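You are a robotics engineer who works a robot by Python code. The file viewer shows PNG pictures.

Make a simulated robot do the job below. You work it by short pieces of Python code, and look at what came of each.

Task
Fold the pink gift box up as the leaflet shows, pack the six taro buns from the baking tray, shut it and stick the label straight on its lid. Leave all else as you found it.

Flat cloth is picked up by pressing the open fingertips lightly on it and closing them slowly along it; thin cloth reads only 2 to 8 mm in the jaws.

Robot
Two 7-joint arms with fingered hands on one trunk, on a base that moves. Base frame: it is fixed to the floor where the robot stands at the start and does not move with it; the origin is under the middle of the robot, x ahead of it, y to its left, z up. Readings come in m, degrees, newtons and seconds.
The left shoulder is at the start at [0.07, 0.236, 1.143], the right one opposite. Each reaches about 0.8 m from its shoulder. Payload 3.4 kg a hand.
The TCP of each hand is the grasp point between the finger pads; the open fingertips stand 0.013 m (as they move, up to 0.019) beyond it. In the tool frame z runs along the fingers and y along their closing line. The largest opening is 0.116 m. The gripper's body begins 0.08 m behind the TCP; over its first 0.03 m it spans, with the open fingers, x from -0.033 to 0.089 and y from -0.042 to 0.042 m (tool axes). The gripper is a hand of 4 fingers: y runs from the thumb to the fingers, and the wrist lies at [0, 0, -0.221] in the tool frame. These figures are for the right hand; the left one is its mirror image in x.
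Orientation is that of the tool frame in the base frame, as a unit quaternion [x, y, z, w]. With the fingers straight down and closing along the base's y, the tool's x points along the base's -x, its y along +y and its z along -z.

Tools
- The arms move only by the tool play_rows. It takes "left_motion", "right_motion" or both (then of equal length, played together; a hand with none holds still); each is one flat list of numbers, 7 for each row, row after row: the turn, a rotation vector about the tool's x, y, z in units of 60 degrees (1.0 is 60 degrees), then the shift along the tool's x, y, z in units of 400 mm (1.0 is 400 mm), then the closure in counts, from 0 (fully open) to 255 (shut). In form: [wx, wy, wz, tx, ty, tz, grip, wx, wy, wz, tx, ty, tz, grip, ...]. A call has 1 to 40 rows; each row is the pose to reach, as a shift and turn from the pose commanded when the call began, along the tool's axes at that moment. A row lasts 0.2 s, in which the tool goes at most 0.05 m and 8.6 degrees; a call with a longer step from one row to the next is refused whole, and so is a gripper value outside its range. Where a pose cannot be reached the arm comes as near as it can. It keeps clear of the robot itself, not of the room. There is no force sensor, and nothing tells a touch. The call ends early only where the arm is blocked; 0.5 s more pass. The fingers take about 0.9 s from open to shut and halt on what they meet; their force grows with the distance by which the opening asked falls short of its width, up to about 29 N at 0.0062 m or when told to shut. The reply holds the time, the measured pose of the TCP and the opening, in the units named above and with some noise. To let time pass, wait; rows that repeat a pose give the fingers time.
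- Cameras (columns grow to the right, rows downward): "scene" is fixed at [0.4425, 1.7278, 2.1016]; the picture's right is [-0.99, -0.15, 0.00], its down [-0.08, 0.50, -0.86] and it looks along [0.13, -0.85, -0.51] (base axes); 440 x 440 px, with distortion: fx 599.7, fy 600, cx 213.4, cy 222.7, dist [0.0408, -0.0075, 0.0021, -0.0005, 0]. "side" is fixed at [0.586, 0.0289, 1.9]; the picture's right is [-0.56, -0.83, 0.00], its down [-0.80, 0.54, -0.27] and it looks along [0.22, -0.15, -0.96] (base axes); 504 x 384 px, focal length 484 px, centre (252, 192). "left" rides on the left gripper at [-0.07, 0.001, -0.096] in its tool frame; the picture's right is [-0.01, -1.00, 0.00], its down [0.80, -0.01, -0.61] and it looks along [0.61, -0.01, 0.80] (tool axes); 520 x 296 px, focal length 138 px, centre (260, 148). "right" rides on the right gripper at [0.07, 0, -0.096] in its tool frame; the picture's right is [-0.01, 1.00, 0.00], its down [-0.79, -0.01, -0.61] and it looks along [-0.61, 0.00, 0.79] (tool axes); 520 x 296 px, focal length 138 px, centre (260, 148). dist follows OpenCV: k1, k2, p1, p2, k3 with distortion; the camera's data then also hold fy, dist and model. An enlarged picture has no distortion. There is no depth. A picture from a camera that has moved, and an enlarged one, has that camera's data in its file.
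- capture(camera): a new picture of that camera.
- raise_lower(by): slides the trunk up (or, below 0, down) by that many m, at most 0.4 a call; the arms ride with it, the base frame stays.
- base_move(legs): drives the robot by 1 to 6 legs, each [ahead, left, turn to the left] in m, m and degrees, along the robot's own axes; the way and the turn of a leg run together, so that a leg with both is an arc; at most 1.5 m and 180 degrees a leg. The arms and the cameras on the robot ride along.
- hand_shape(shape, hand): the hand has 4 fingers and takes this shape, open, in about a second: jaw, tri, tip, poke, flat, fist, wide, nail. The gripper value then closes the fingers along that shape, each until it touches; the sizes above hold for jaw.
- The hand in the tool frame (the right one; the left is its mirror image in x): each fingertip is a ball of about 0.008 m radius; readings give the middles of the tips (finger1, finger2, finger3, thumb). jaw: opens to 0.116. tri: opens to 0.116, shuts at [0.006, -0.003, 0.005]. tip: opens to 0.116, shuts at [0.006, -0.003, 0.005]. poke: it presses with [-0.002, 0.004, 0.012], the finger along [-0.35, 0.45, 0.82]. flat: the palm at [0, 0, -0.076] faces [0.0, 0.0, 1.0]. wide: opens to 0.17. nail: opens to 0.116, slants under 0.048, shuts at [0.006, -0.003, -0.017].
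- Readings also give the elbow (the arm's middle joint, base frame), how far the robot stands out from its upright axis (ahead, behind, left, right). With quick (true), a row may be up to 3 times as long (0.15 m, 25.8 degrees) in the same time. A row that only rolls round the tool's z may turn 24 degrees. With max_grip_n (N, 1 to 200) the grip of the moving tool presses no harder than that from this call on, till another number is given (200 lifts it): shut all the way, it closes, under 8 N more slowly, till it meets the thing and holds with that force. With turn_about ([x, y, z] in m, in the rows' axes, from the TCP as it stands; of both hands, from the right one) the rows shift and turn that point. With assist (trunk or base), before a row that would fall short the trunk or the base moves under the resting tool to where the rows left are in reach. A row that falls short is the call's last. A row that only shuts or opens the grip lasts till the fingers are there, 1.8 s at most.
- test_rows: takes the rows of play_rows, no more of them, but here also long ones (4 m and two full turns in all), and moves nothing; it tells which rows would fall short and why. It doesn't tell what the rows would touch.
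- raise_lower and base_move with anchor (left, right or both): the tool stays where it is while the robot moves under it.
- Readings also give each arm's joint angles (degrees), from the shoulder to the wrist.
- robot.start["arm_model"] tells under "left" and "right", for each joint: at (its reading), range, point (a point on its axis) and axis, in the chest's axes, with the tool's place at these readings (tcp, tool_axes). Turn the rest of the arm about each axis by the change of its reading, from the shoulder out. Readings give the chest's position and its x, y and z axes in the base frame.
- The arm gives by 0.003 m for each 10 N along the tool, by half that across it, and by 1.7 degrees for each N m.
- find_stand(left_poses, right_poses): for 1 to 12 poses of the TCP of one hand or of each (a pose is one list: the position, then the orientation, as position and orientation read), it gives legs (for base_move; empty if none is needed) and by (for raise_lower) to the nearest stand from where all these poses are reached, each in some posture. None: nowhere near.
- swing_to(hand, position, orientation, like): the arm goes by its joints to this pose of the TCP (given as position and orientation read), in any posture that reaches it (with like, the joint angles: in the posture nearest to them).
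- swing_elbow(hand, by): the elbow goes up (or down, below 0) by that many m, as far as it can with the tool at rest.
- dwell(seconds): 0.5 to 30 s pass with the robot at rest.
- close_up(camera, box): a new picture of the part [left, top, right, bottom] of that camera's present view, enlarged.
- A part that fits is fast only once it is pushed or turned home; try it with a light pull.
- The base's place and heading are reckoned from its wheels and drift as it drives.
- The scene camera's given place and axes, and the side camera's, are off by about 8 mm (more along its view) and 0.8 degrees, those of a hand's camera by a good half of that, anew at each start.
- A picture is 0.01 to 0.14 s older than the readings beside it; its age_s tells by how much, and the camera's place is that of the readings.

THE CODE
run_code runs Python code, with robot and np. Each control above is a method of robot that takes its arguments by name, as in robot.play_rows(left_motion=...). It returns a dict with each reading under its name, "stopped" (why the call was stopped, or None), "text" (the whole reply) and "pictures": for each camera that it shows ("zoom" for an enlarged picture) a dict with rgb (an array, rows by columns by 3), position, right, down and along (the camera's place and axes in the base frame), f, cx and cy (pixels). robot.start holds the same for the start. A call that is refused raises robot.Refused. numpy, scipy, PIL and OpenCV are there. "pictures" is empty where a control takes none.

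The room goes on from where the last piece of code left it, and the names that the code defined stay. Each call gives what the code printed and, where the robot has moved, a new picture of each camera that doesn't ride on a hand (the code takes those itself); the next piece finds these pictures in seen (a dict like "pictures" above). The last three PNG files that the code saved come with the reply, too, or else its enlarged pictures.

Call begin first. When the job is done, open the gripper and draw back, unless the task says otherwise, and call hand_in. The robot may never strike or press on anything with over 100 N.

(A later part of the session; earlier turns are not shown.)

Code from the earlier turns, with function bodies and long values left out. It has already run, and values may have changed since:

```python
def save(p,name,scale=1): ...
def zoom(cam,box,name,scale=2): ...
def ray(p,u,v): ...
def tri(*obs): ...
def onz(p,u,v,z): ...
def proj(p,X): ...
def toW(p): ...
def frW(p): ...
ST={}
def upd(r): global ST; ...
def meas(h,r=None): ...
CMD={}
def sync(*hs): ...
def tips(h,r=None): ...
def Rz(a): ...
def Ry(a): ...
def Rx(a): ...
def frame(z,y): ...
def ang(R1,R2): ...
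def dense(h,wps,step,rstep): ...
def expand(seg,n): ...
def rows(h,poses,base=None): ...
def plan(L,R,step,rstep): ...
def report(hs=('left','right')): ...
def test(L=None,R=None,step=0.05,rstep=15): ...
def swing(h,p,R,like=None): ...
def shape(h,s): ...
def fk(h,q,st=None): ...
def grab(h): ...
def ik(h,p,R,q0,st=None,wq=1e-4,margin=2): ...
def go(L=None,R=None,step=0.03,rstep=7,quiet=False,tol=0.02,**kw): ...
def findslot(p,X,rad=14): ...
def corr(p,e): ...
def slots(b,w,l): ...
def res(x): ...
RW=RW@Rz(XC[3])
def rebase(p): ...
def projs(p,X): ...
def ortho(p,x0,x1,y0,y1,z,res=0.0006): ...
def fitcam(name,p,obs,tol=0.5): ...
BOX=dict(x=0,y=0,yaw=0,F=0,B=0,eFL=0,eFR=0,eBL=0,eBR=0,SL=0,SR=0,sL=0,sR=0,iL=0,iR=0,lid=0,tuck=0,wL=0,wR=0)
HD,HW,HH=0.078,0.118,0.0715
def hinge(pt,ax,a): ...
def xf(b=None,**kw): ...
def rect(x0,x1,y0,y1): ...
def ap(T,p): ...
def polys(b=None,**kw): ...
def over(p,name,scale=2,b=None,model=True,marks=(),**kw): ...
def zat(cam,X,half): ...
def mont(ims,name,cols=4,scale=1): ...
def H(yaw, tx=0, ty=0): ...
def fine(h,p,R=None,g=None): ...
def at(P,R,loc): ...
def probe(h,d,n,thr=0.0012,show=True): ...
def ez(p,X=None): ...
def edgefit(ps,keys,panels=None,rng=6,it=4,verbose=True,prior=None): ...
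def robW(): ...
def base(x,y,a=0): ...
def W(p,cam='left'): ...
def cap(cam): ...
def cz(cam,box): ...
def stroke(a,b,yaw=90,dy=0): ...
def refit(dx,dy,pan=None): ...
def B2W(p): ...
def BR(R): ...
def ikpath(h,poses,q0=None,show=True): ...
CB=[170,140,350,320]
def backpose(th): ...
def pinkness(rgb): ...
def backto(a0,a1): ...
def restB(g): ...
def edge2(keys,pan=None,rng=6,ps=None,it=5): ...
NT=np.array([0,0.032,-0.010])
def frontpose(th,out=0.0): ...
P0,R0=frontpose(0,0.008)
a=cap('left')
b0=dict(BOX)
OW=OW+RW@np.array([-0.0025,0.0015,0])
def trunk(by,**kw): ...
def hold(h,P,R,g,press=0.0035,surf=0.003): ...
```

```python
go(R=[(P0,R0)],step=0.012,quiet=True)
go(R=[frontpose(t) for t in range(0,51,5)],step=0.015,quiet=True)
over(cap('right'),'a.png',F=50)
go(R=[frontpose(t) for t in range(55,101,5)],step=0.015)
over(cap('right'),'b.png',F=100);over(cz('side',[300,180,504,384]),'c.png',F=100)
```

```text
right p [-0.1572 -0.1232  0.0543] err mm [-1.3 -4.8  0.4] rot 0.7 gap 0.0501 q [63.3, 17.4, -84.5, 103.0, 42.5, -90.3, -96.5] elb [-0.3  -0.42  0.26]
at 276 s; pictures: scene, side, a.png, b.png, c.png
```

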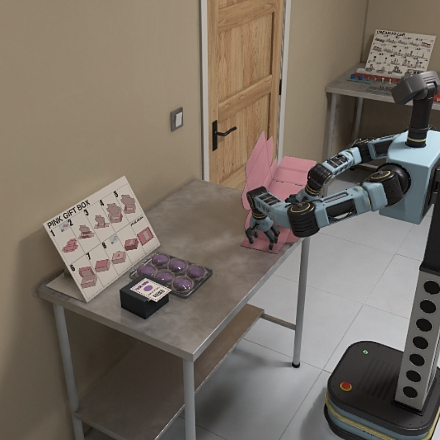

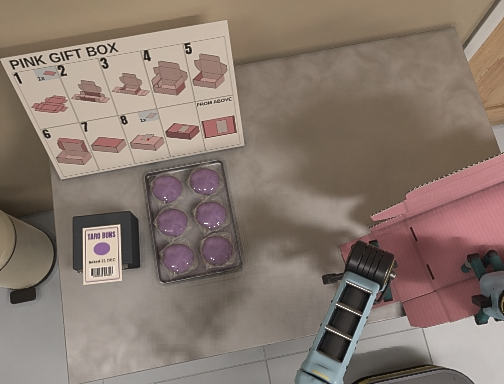

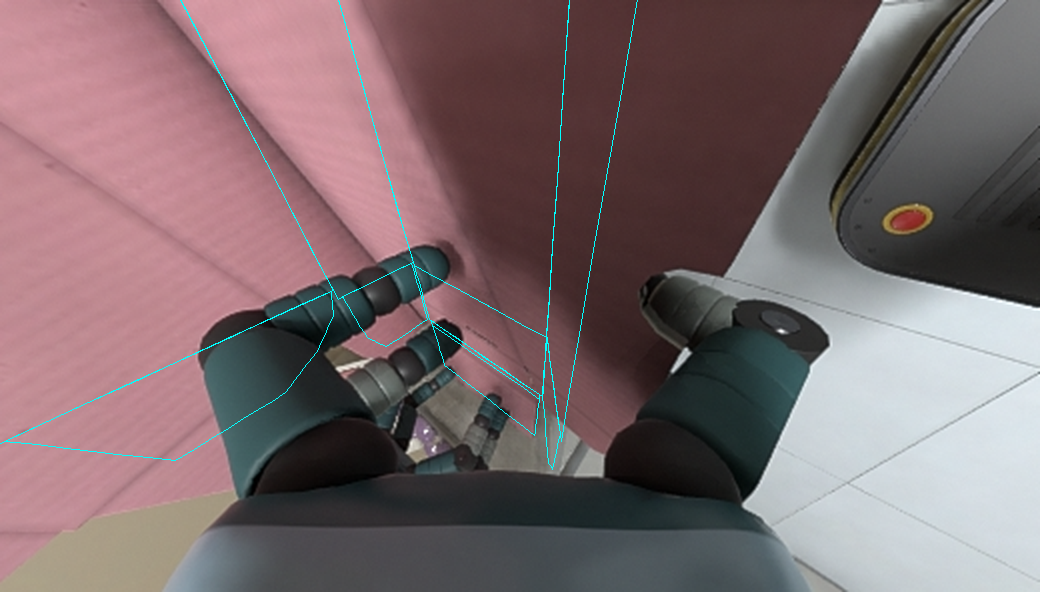

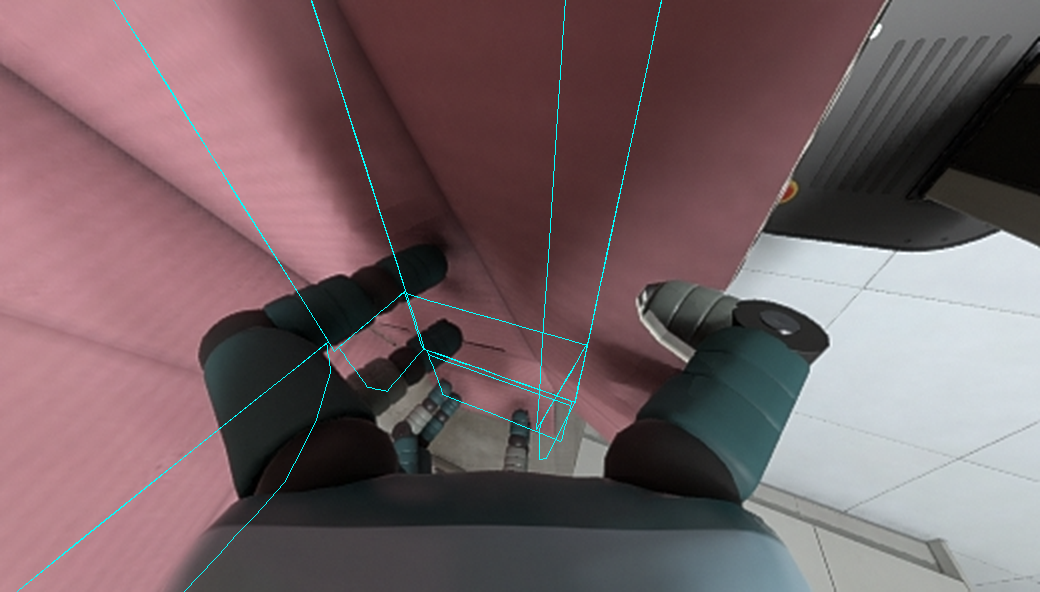

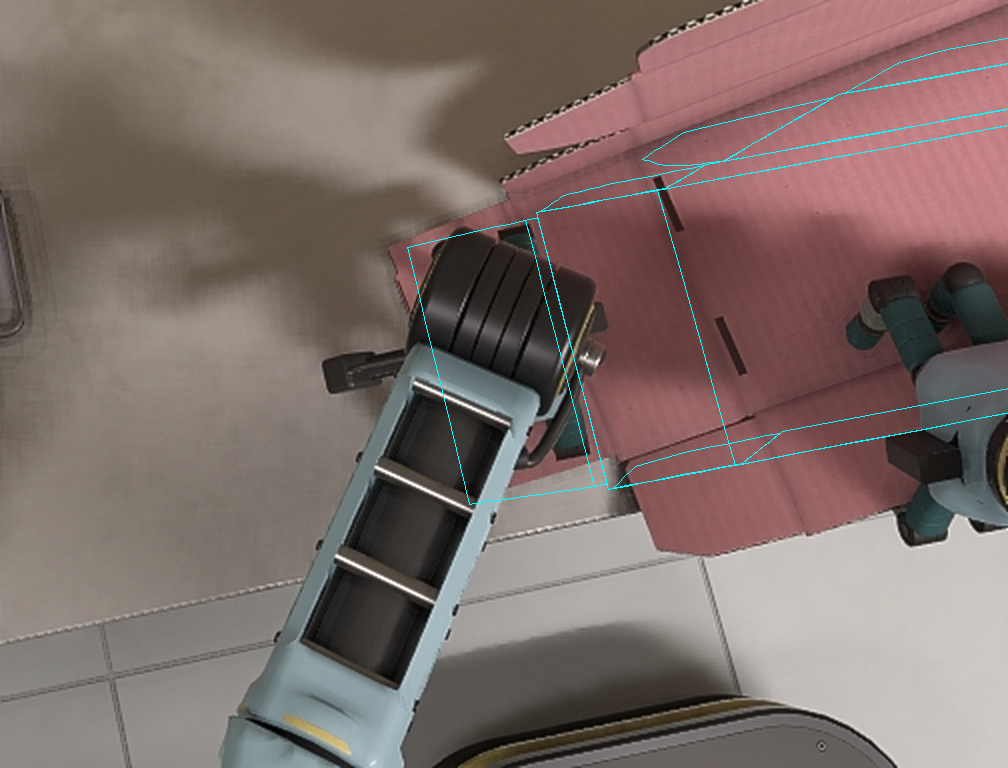

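```python
go(R=[frontpose(t) for t in range(95,-1,-5)]+[(P0,R0)],step=0.012)
over(cap('right'),'a.png');over(cz('side',[300,100,504,384]),'b.png');over(cz('scene',CB),'c.png')
```

```text
right p [-0.2125 -0.1204  0.0013] err mm [-0.7 -2.6 -0.5] rot 0.3 gap 0.0501 q [55.9, 14.2, -108.3, 110.7, 1.4, -96.3, -71.6] elb [-0.32 -0.41  0.22]
at 280 s; pictures: scene, side, a.png, b.png, c.png
```

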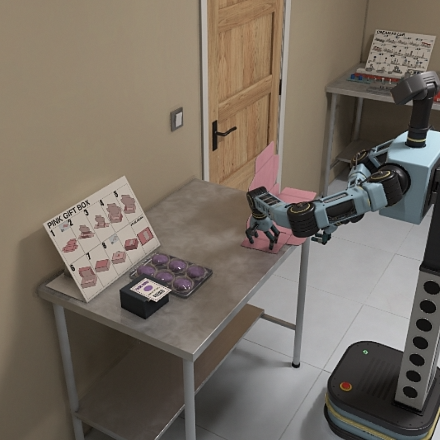

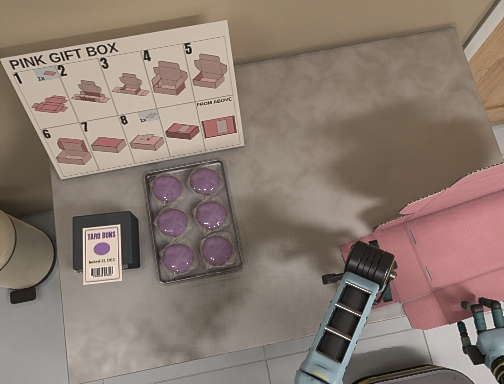

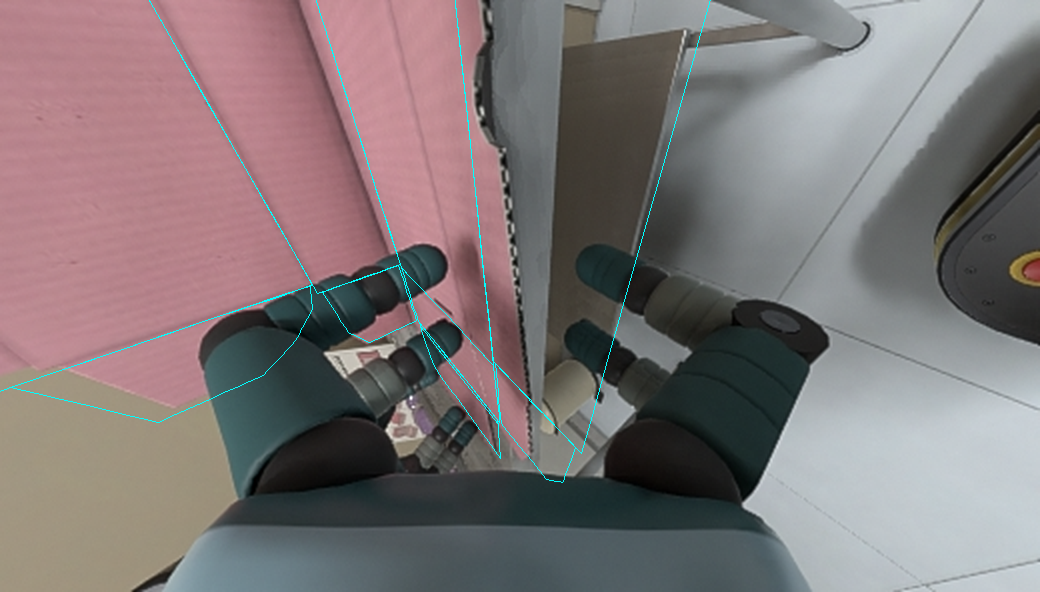

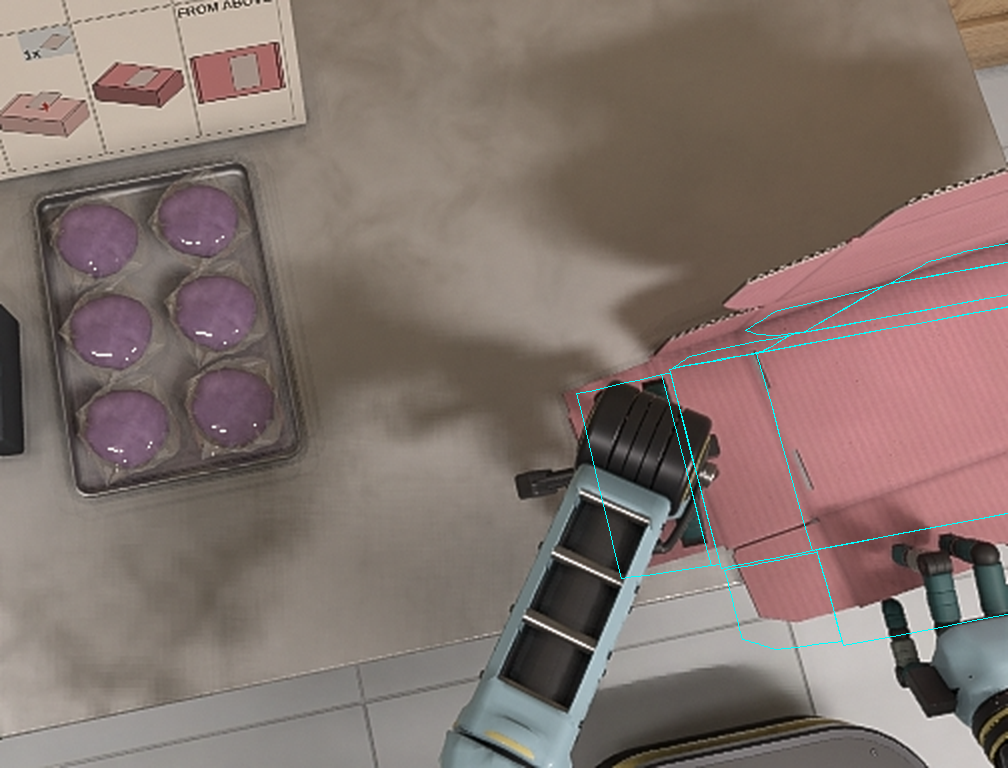

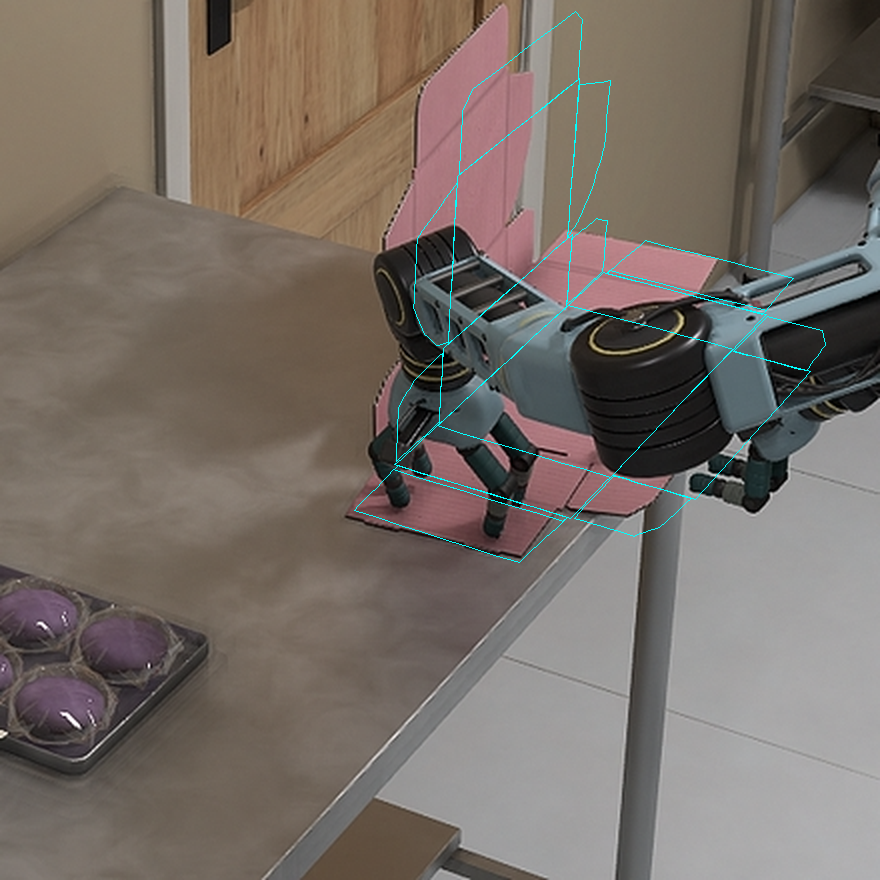

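```python
go(L=[(CMD['left'][0]+[0,0.005,0.04],None),(CMD['left'][0]+[-0.12,0.2,0.14],None)],R=[(CMD['right'][0]+[-0.04,0,0.0],None),([-0.25,-0.2,0.12],H(90,25))],quiet=True)
BOX.update(x=-0.072,y=-0.165,yaw=9)
SB2=[300,100,504,384]
ps=edge2(['x','y','yaw'],rng=10);ps=edge2(['x','y','yaw','B','F'],ps=ps);over(ps[0],'a.png');over(ps[1],'b.png')
print(B2W([-0.1494,0.118,0]),B2W([-0.1494,0,0]))
```

```text
{'x': -0.0685, 'y': -0.1648, 'yaw': 6.8143} n [333, 183] med 2.34
{'x': -0.0725, 'y': -0.165, 'yaw': 6.7694, 'B': 89.3277, 'F': 5.5736} n [297, 148] med 0.46
[-0.2347 -0.0655  0.    ] [-0.2208 -0.1827  0.    ]
at 284 s; pictures: scene, side, a.png, b.png
```

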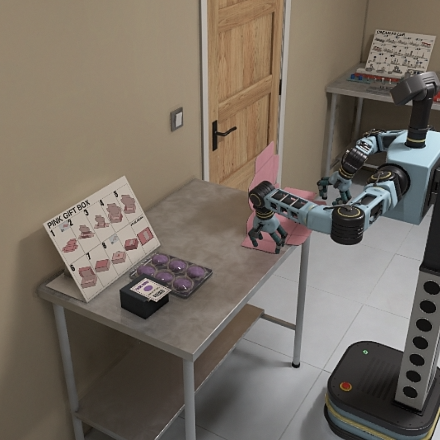

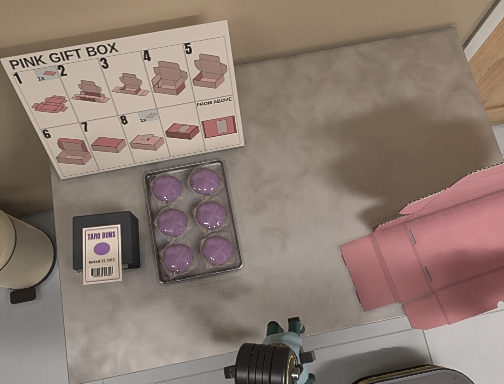

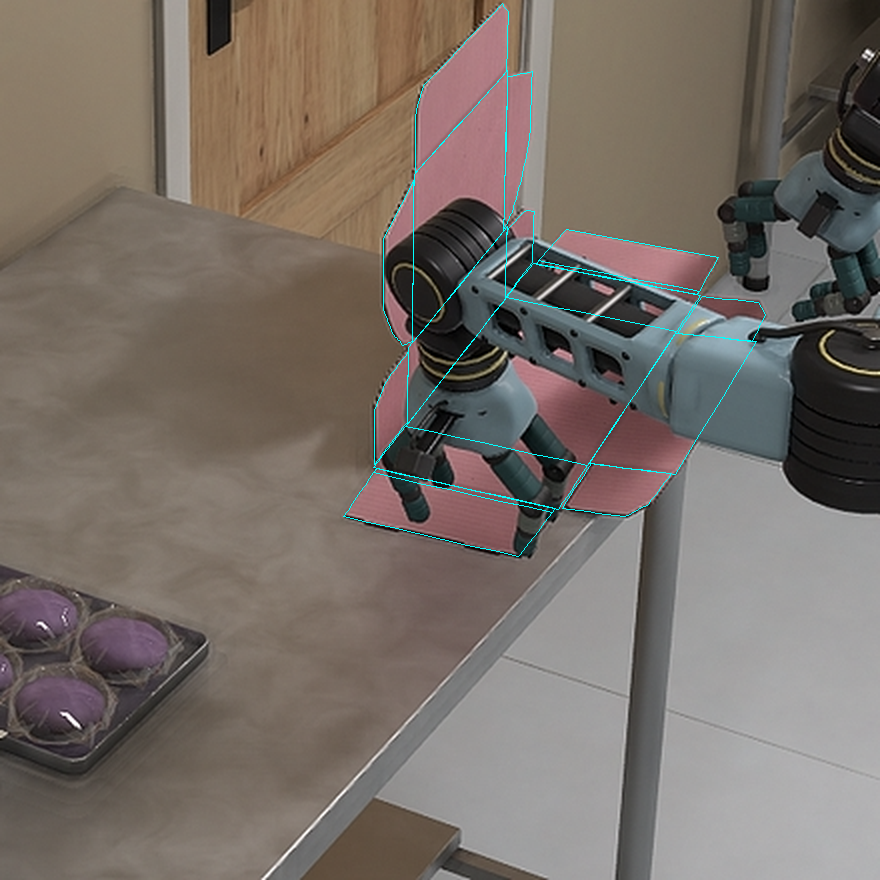

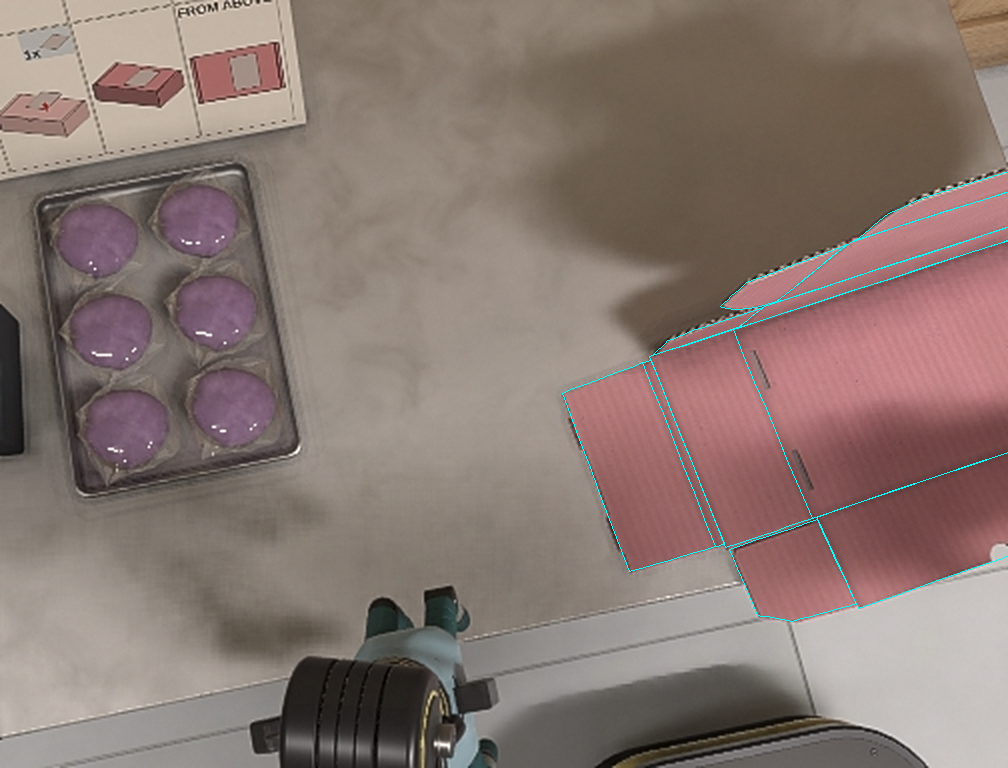

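```python
shape('right','jaw');shape('left','nail')
go(R=[([-0.17,-0.21,0.14],BR(H(0)),110)],quiet=True)
hold('right',B2W([0.012,-0.045,0]),BR(H(0)),110,press=0.004)
def frontpose(th,out=0.0):
    t=np.radians(th);d=np.array([-np.cos(t),0,np.sin(t)]);n=np.array([np.sin(t),0,np.cos(t)])
    al=np.interp(th,[0,40,90,140],[48,42,25,10]);R=BR(H(90,al,-5));r=np.interp(th,[0,15,30,140],[0.057,0.056,0.052,0.05])
    return at(B2W(np.array([-HD,0.095,0.0015])+r*d-(0.0098+out)*n),R,NT),R
P0,R0=frontpose(0,0.004)
test(L=[([-0.25,0.05,0.12],H(90,25)),(P0+[-0.04,0,0.05],R0),(P0+[-0.04,0,0.0],R0),(P0,R0)]+[frontpose(t) for t in (45,90,140)])
```

```text
right p [-0.0578 -0.2063  0.0157] err mm [-2.5  2.   3.4] rot 0.2 gap 0.0662 q [67.9, 13.9, -78.5, 60.6, 68.6, -84.3, -50.7] elb [-0.29 -0.4   0.28]
[0.0108 0.0109 0.0106 0.0105]
left hand would fall short: row 4, 5, 6, 7, 8, 9, 10 (row 4: joint 4 at its end (1 is at the shoulder); short by 0.012 m and 2.0 degrees; another posture of the arm reaches the last pose; with assist the robot looks for a place from which the rows are in reach)
left fingertips at the last pose, as now bent (base frame): [[0.448, -0.34, 0.88], [0.436, -0.376, 0.883], [0.561, -0.413, 0.906], [0.572, -0.377, 0.902]]
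at 293 s; pictures: scene, side
```

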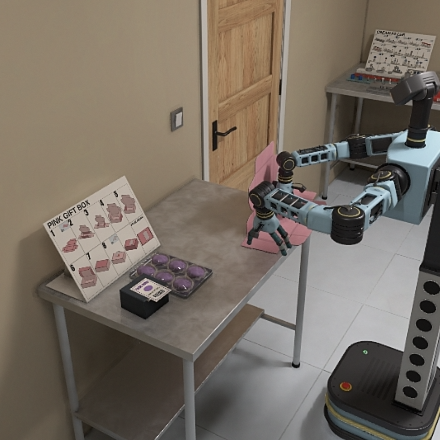

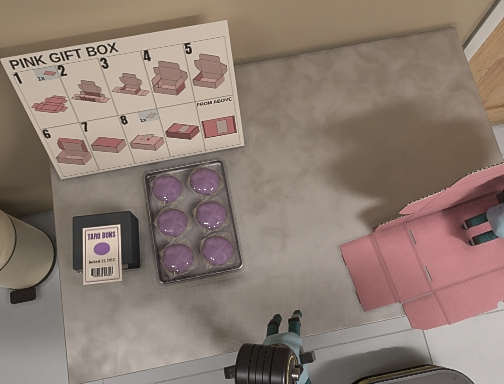

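```python
go(L=[([-0.19,0.08,0.09],H(90,12),145),(P0+[-0.0,0,0.06],H(95,28)),(P0+[-0.035,0,0.03],H(95,35)),(P0+[-0.035,0,0.0],R0)])
fine('left',P0+[-0.03,0,0],R0);print(tips('left'))
go(L=[(P0,R0)],step=0.012,quiet=True)
go(L=[frontpose(t) for t in range(0,41,5)],step=0.012)
over(cap('left'),'a.png',F=40);over(cap('right'),'b.png',F=40)
```

```text
left p [-0.2238 -0.0844  0.0056] err mm [ 0.2 -0.3  0.8] rot 0.4 gap 0.05 q [80.9, 14.4, -130.2, 122.5, -164.0, 90.1, 135.2] elb [-0.28  0.15  0.32]
[[-0.2481 -0.0656 -0.0105]
 [-0.2464 -0.1033 -0.0075]
 [-0.2058 -0.0985  0.0374]
 [-0.2069 -0.0605  0.0351]]
left p [-0.1763 -0.0807  0.0401] err mm [ 0.2  1.9 -1.2] rot 0.1 gap 0.0501 q [89.3, 21.0, -123.7, 121.7, -151.6, 78.8, 125.0] elb [-0.28  0.18  0.36]
at 303 s; pictures: scene, side, a.png, b.png
```

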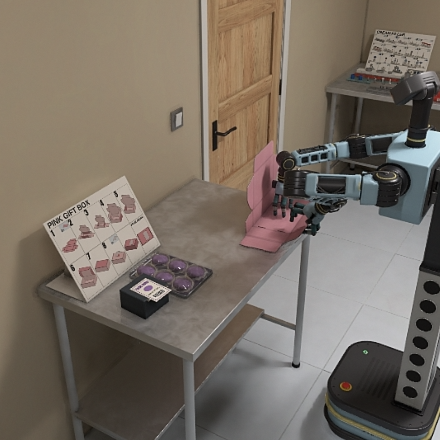

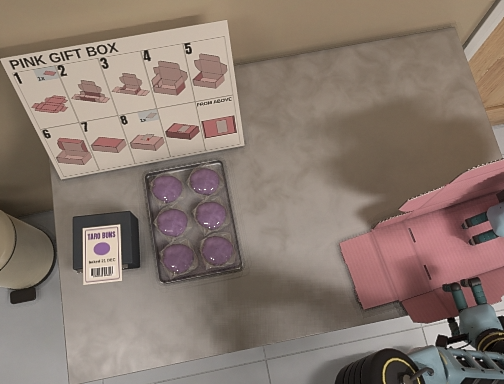

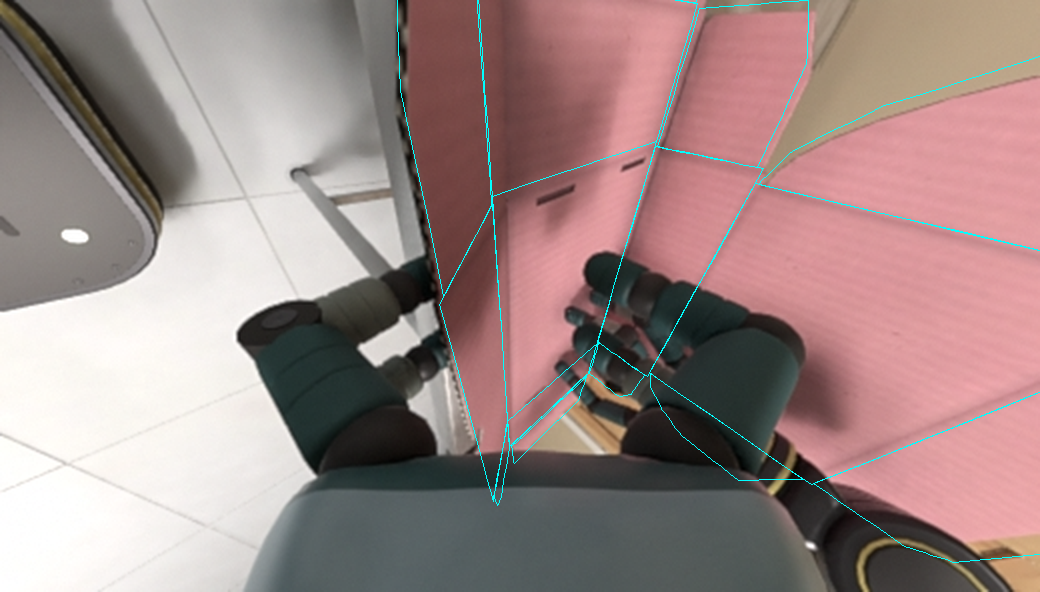

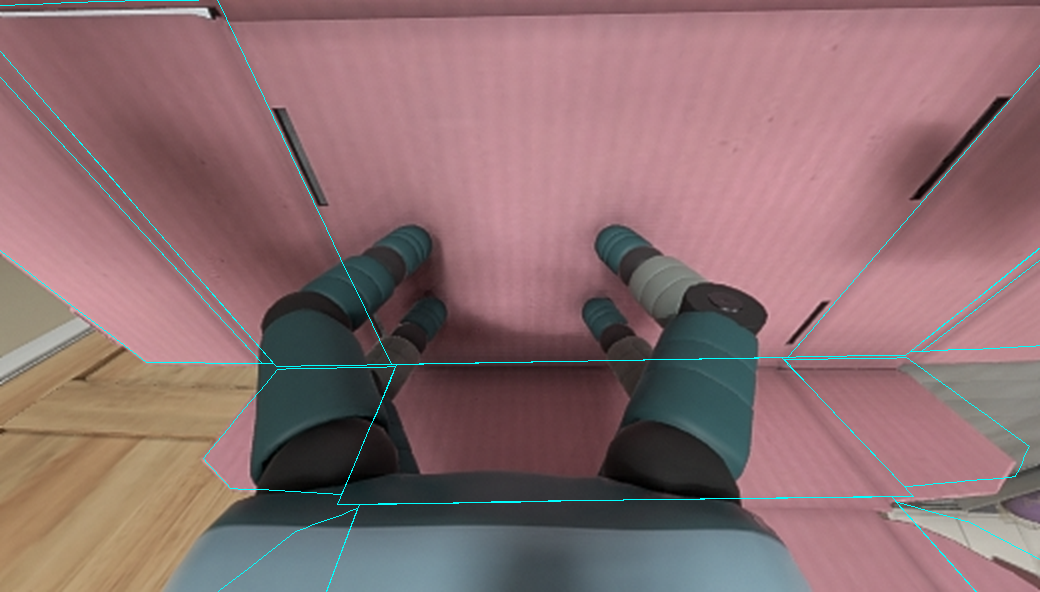

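```python
go(R=[(CMD['right'][0]+[0,0,-0.002],None)],step=0.002)
go(L=[frontpose(t) for t in range(45,101,5)],step=0.012)
over(cap('left'),'a.png',F=100);over(cz('side',[300,180,504,384]),'b.png',F=100)
```

```text
right p [-0.0558 -0.2057  0.0163] err mm [-0.5  2.6  6. ] rot 0.6 gap 0.0654 q [68.0, 13.7, -78.3, 60.2, 68.7, -84.4, -50.7] elb [-0.29 -0.41  0.28]
left p [-0.1288 -0.0751  0.0567] err mm [-0.1  1.9  0.8] rot 0.5 gap 0.0496 q [94.2, 26.6, -115.1, 107.7, -118.6, 62.3, 97.0] elb [-0.29  0.21  0.38]
at 306 s; pictures: scene, side, a.png, b.png
```

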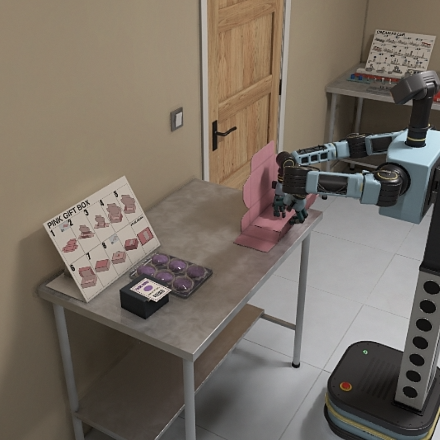

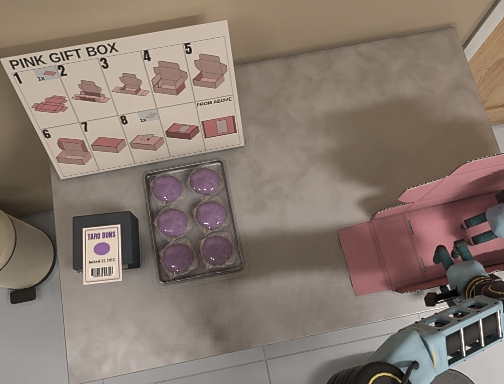

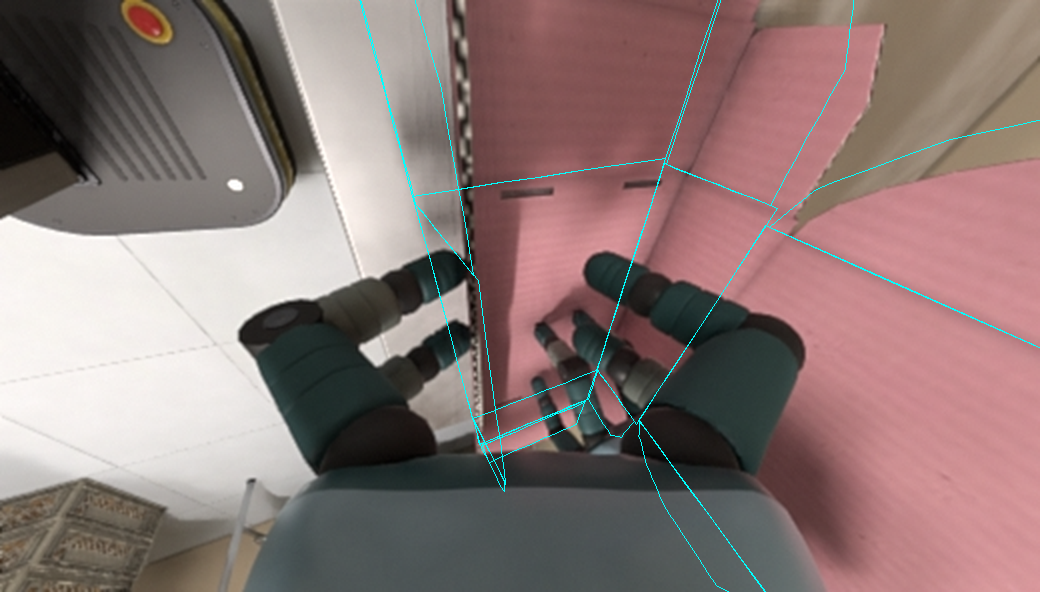

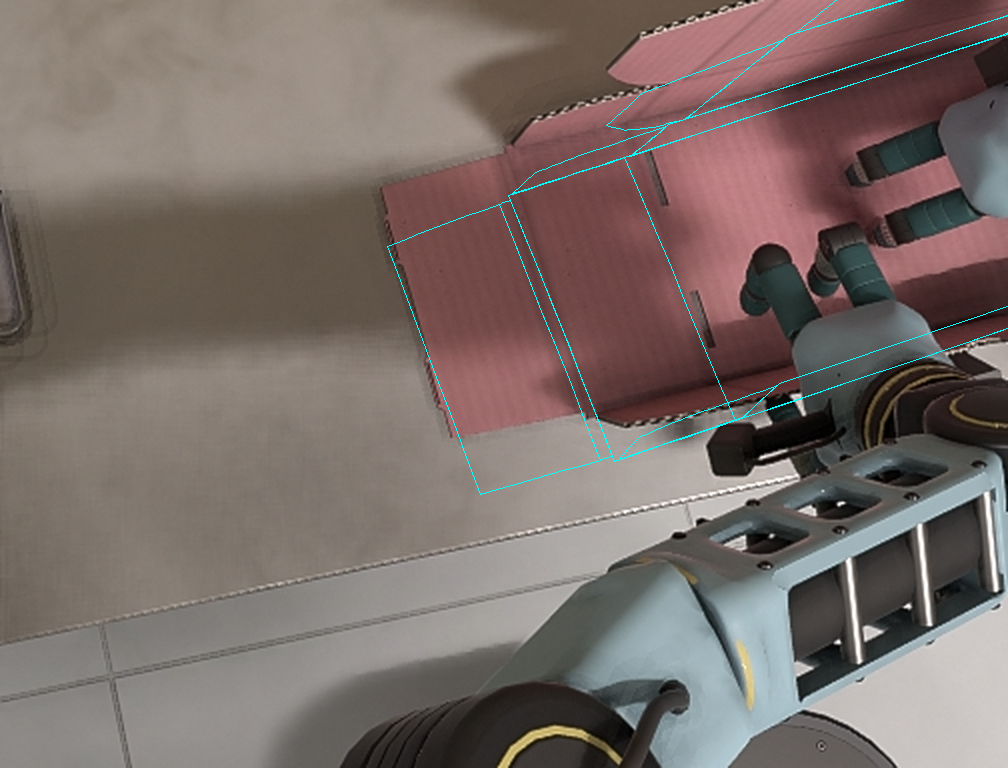

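```python
BOX.update(x=-0.058,y=-0.163,yaw=2,F=78)
ps=edge2(['x','y','yaw'],rng=8,pan=['iL','SL','lid','tuck','wL','wR','eBL']);edge2(['x','y','yaw','B','F'],ps=ps)
upd(robot.dwell(seconds=3))
ps=edge2(['x','y','yaw','B','F']);over(ps[0],'a.png');over(ps[1],'b.png');over(cap('left'),'c.png');report()
```

```text
{'x': -0.0616, 'y': -0.1638, 'yaw': 1.8727} n [167, 129] med 0.43
{'x': -0.0634, 'y': -0.1637, 'yaw': 1.5127, 'B': 88.9916, 'F': 80.0659} n [252, 161] med 0.45
{'x': -0.0632, 'y': -0.1636, 'yaw': 1.5245, 'B': 88.9818, 'F': 80.2945} n [256, 160] med 0.5
left p [-0.1285 -0.0752  0.0569] err mm [0.2 1.8 1. ] rot 0.5 gap 0.05 q [94.2, 26.5, -115.1, 107.6, -118.6, 62.3, 97.0] elb [-0.29  0.21  0.38]
right p [-0.0562 -0.205   0.0156] err mm [-0.9  3.3  5.3] rot 0.2 gap 0.0663 q [68.5, 13.6, -80.0, 59.9, 69.6, -83.5, -50.5] elb [-0.29 -0.4   0.28]
at 309 s; pictures: scene, side, a.png, b.png, c.png
```

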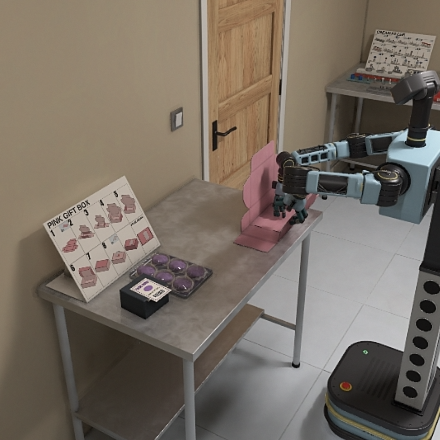

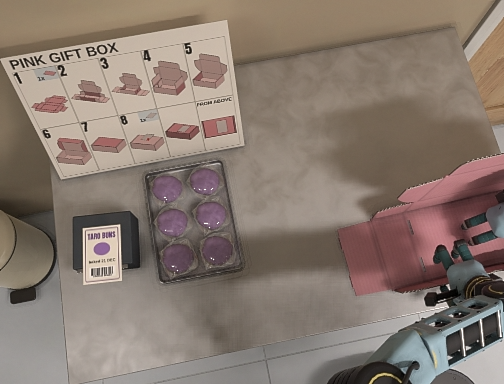

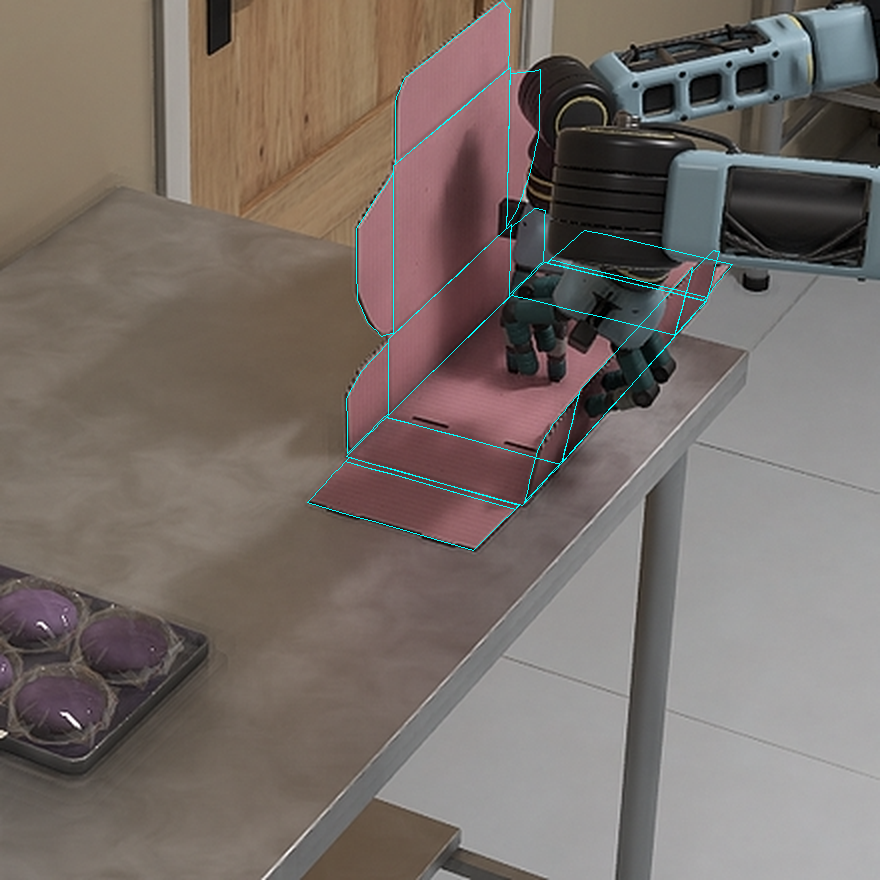

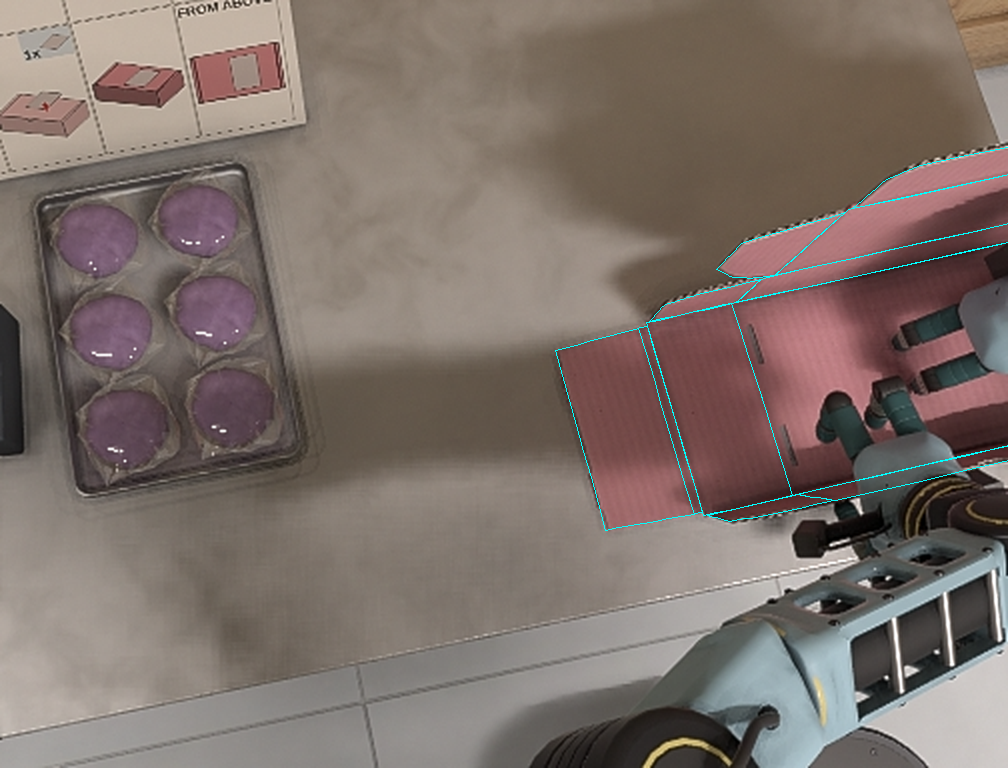

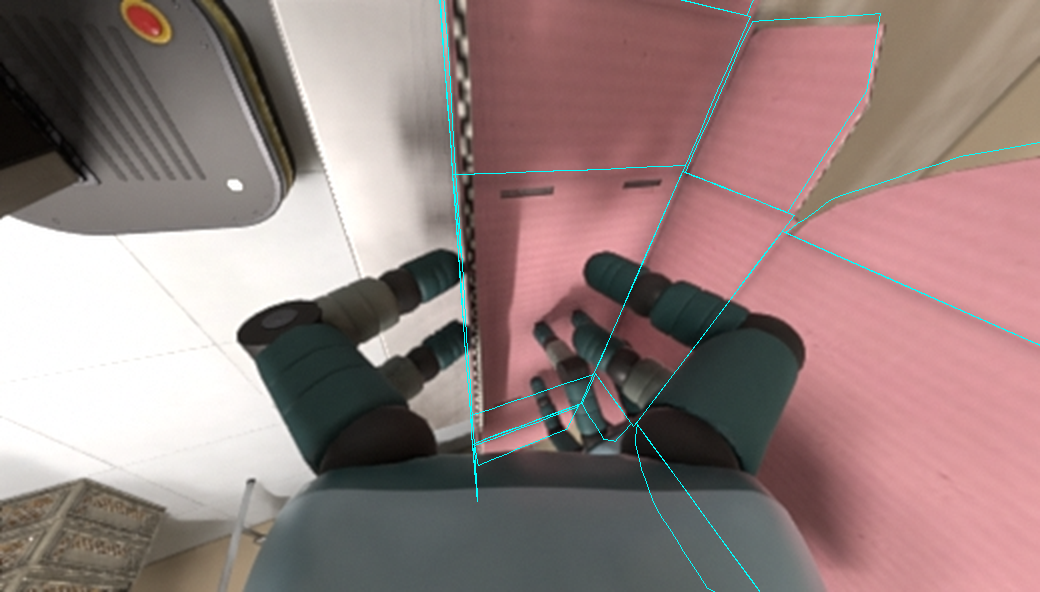

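```python
go(R=[(CMD['right'][0]+[0,0,-0.003],None)],step=0.002)
def frontpose(th,r,out=0.0,y=0.085):
    t=np.radians(th);d=np.array([-np.cos(t),0,np.sin(t)]);n=np.array([np.sin(t),0,np.cos(t)])
    al=np.interp(th,[0,40,90,140],[48,42,22,8]);R=BR(H(90,al,-7))
    return at(B2W(np.array([-HD,y,0.0015])+r*d-(0.0098+out)*n),R,NT),R
go(L=[frontpose(78,0.052,0.006),frontpose(78,0.060,0.006)],step=0.008,quiet=True)
go(L=[frontpose(t,np.interp(t,[80,110],[0.060,0.055])) for t in range(80,111,3)],step=0.008)
BOX['F']=105
ps=edge2(['x','y','yaw','F'],rng=8);over(ps[0],'a.png');over(cap('left'),'c.png')
```

```text
right p [-0.056  -0.2051  0.0154] err mm [-0.7  3.2  8.1] rot 0.3 gap 0.0652 q [68.5, 13.8, -79.9, 60.2, 69.5, -83.3, -50.6] elb [-0.29 -0.41  0.28]
left p [-0.1015 -0.0801  0.0589] err mm [-1.1  0.7  2.8] rot 0.3 gap 0.0495 q [95.2, 25.8, -113.6, 97.6, -103.8, 57.0, 78.2] elb [-0.29  0.2   0.38]
{'x': -0.0635, 'y': -0.1638, 'yaw': 1.4484, 'F': 104.0617} n [324, 158] med 0.6
at 314 s; pictures: scene, side, a.png, c.png
```

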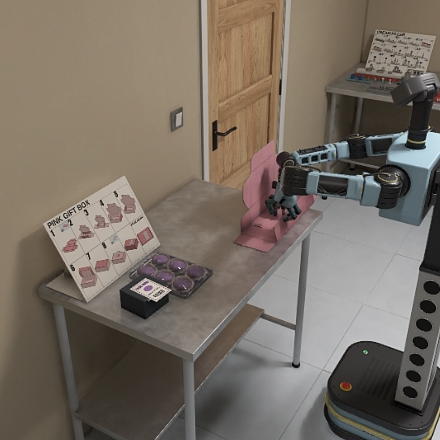

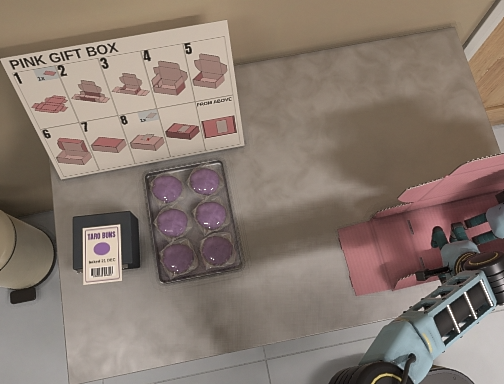

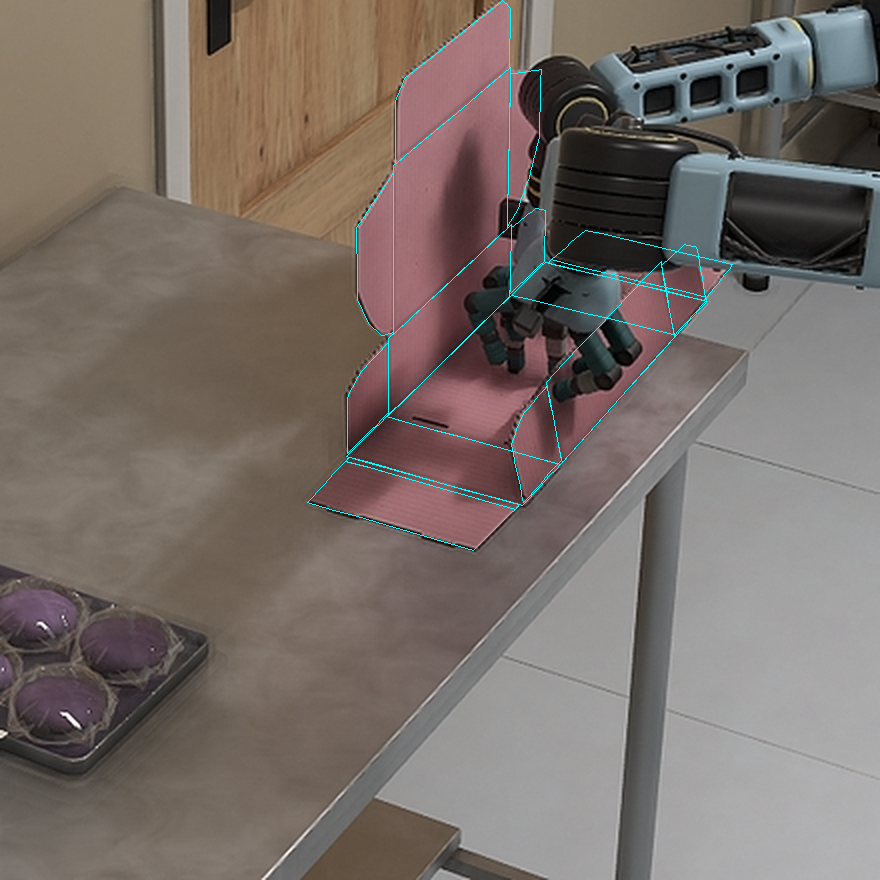

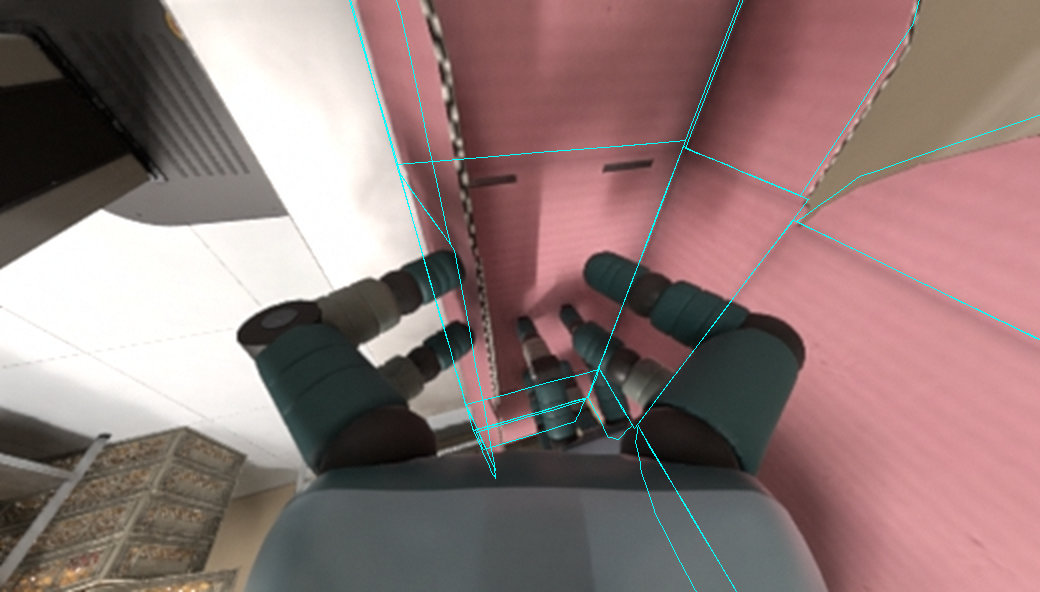

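```python
go(L=[frontpose(t,np.interp(t,[110,135],[0.055,0.050])) for t in range(113,135,3)],step=0.008)
over(cap('left'),'a.png',F=134)
go(L=[frontpose(t,0.052) for t in range(130,69,-5)],step=0.012)
BOX['F']=88
ps=edge2(['x','y','yaw','F'],rng=8);over(ps[0],'b.png');over(cap('left'),'c.png')
```

```text
left p [-0.0825 -0.0796  0.0431] err mm [0.  0.9 3.1] rot 0.4 gap 0.0495 q [91.1, 22.0, -110.9, 84.5, -92.9, 59.3, 65.2] elb [-0.28  0.18  0.37]
left p [-0.1377 -0.082   0.0551] err mm [ 0.2 -0.1  0.7] rot 0.3 gap 0.0496 q [95.2, 28.4, -118.6, 115.1, -132.0, 60.2, 103.0] elb [-0.29  0.21  0.38]
{'x': -0.0639, 'y': -0.1631, 'yaw': 1.3064, 'F': 86.578} n [229, 228] med 0.69
at 319 s; pictures: scene, side, a.png, b.png, c.png
```

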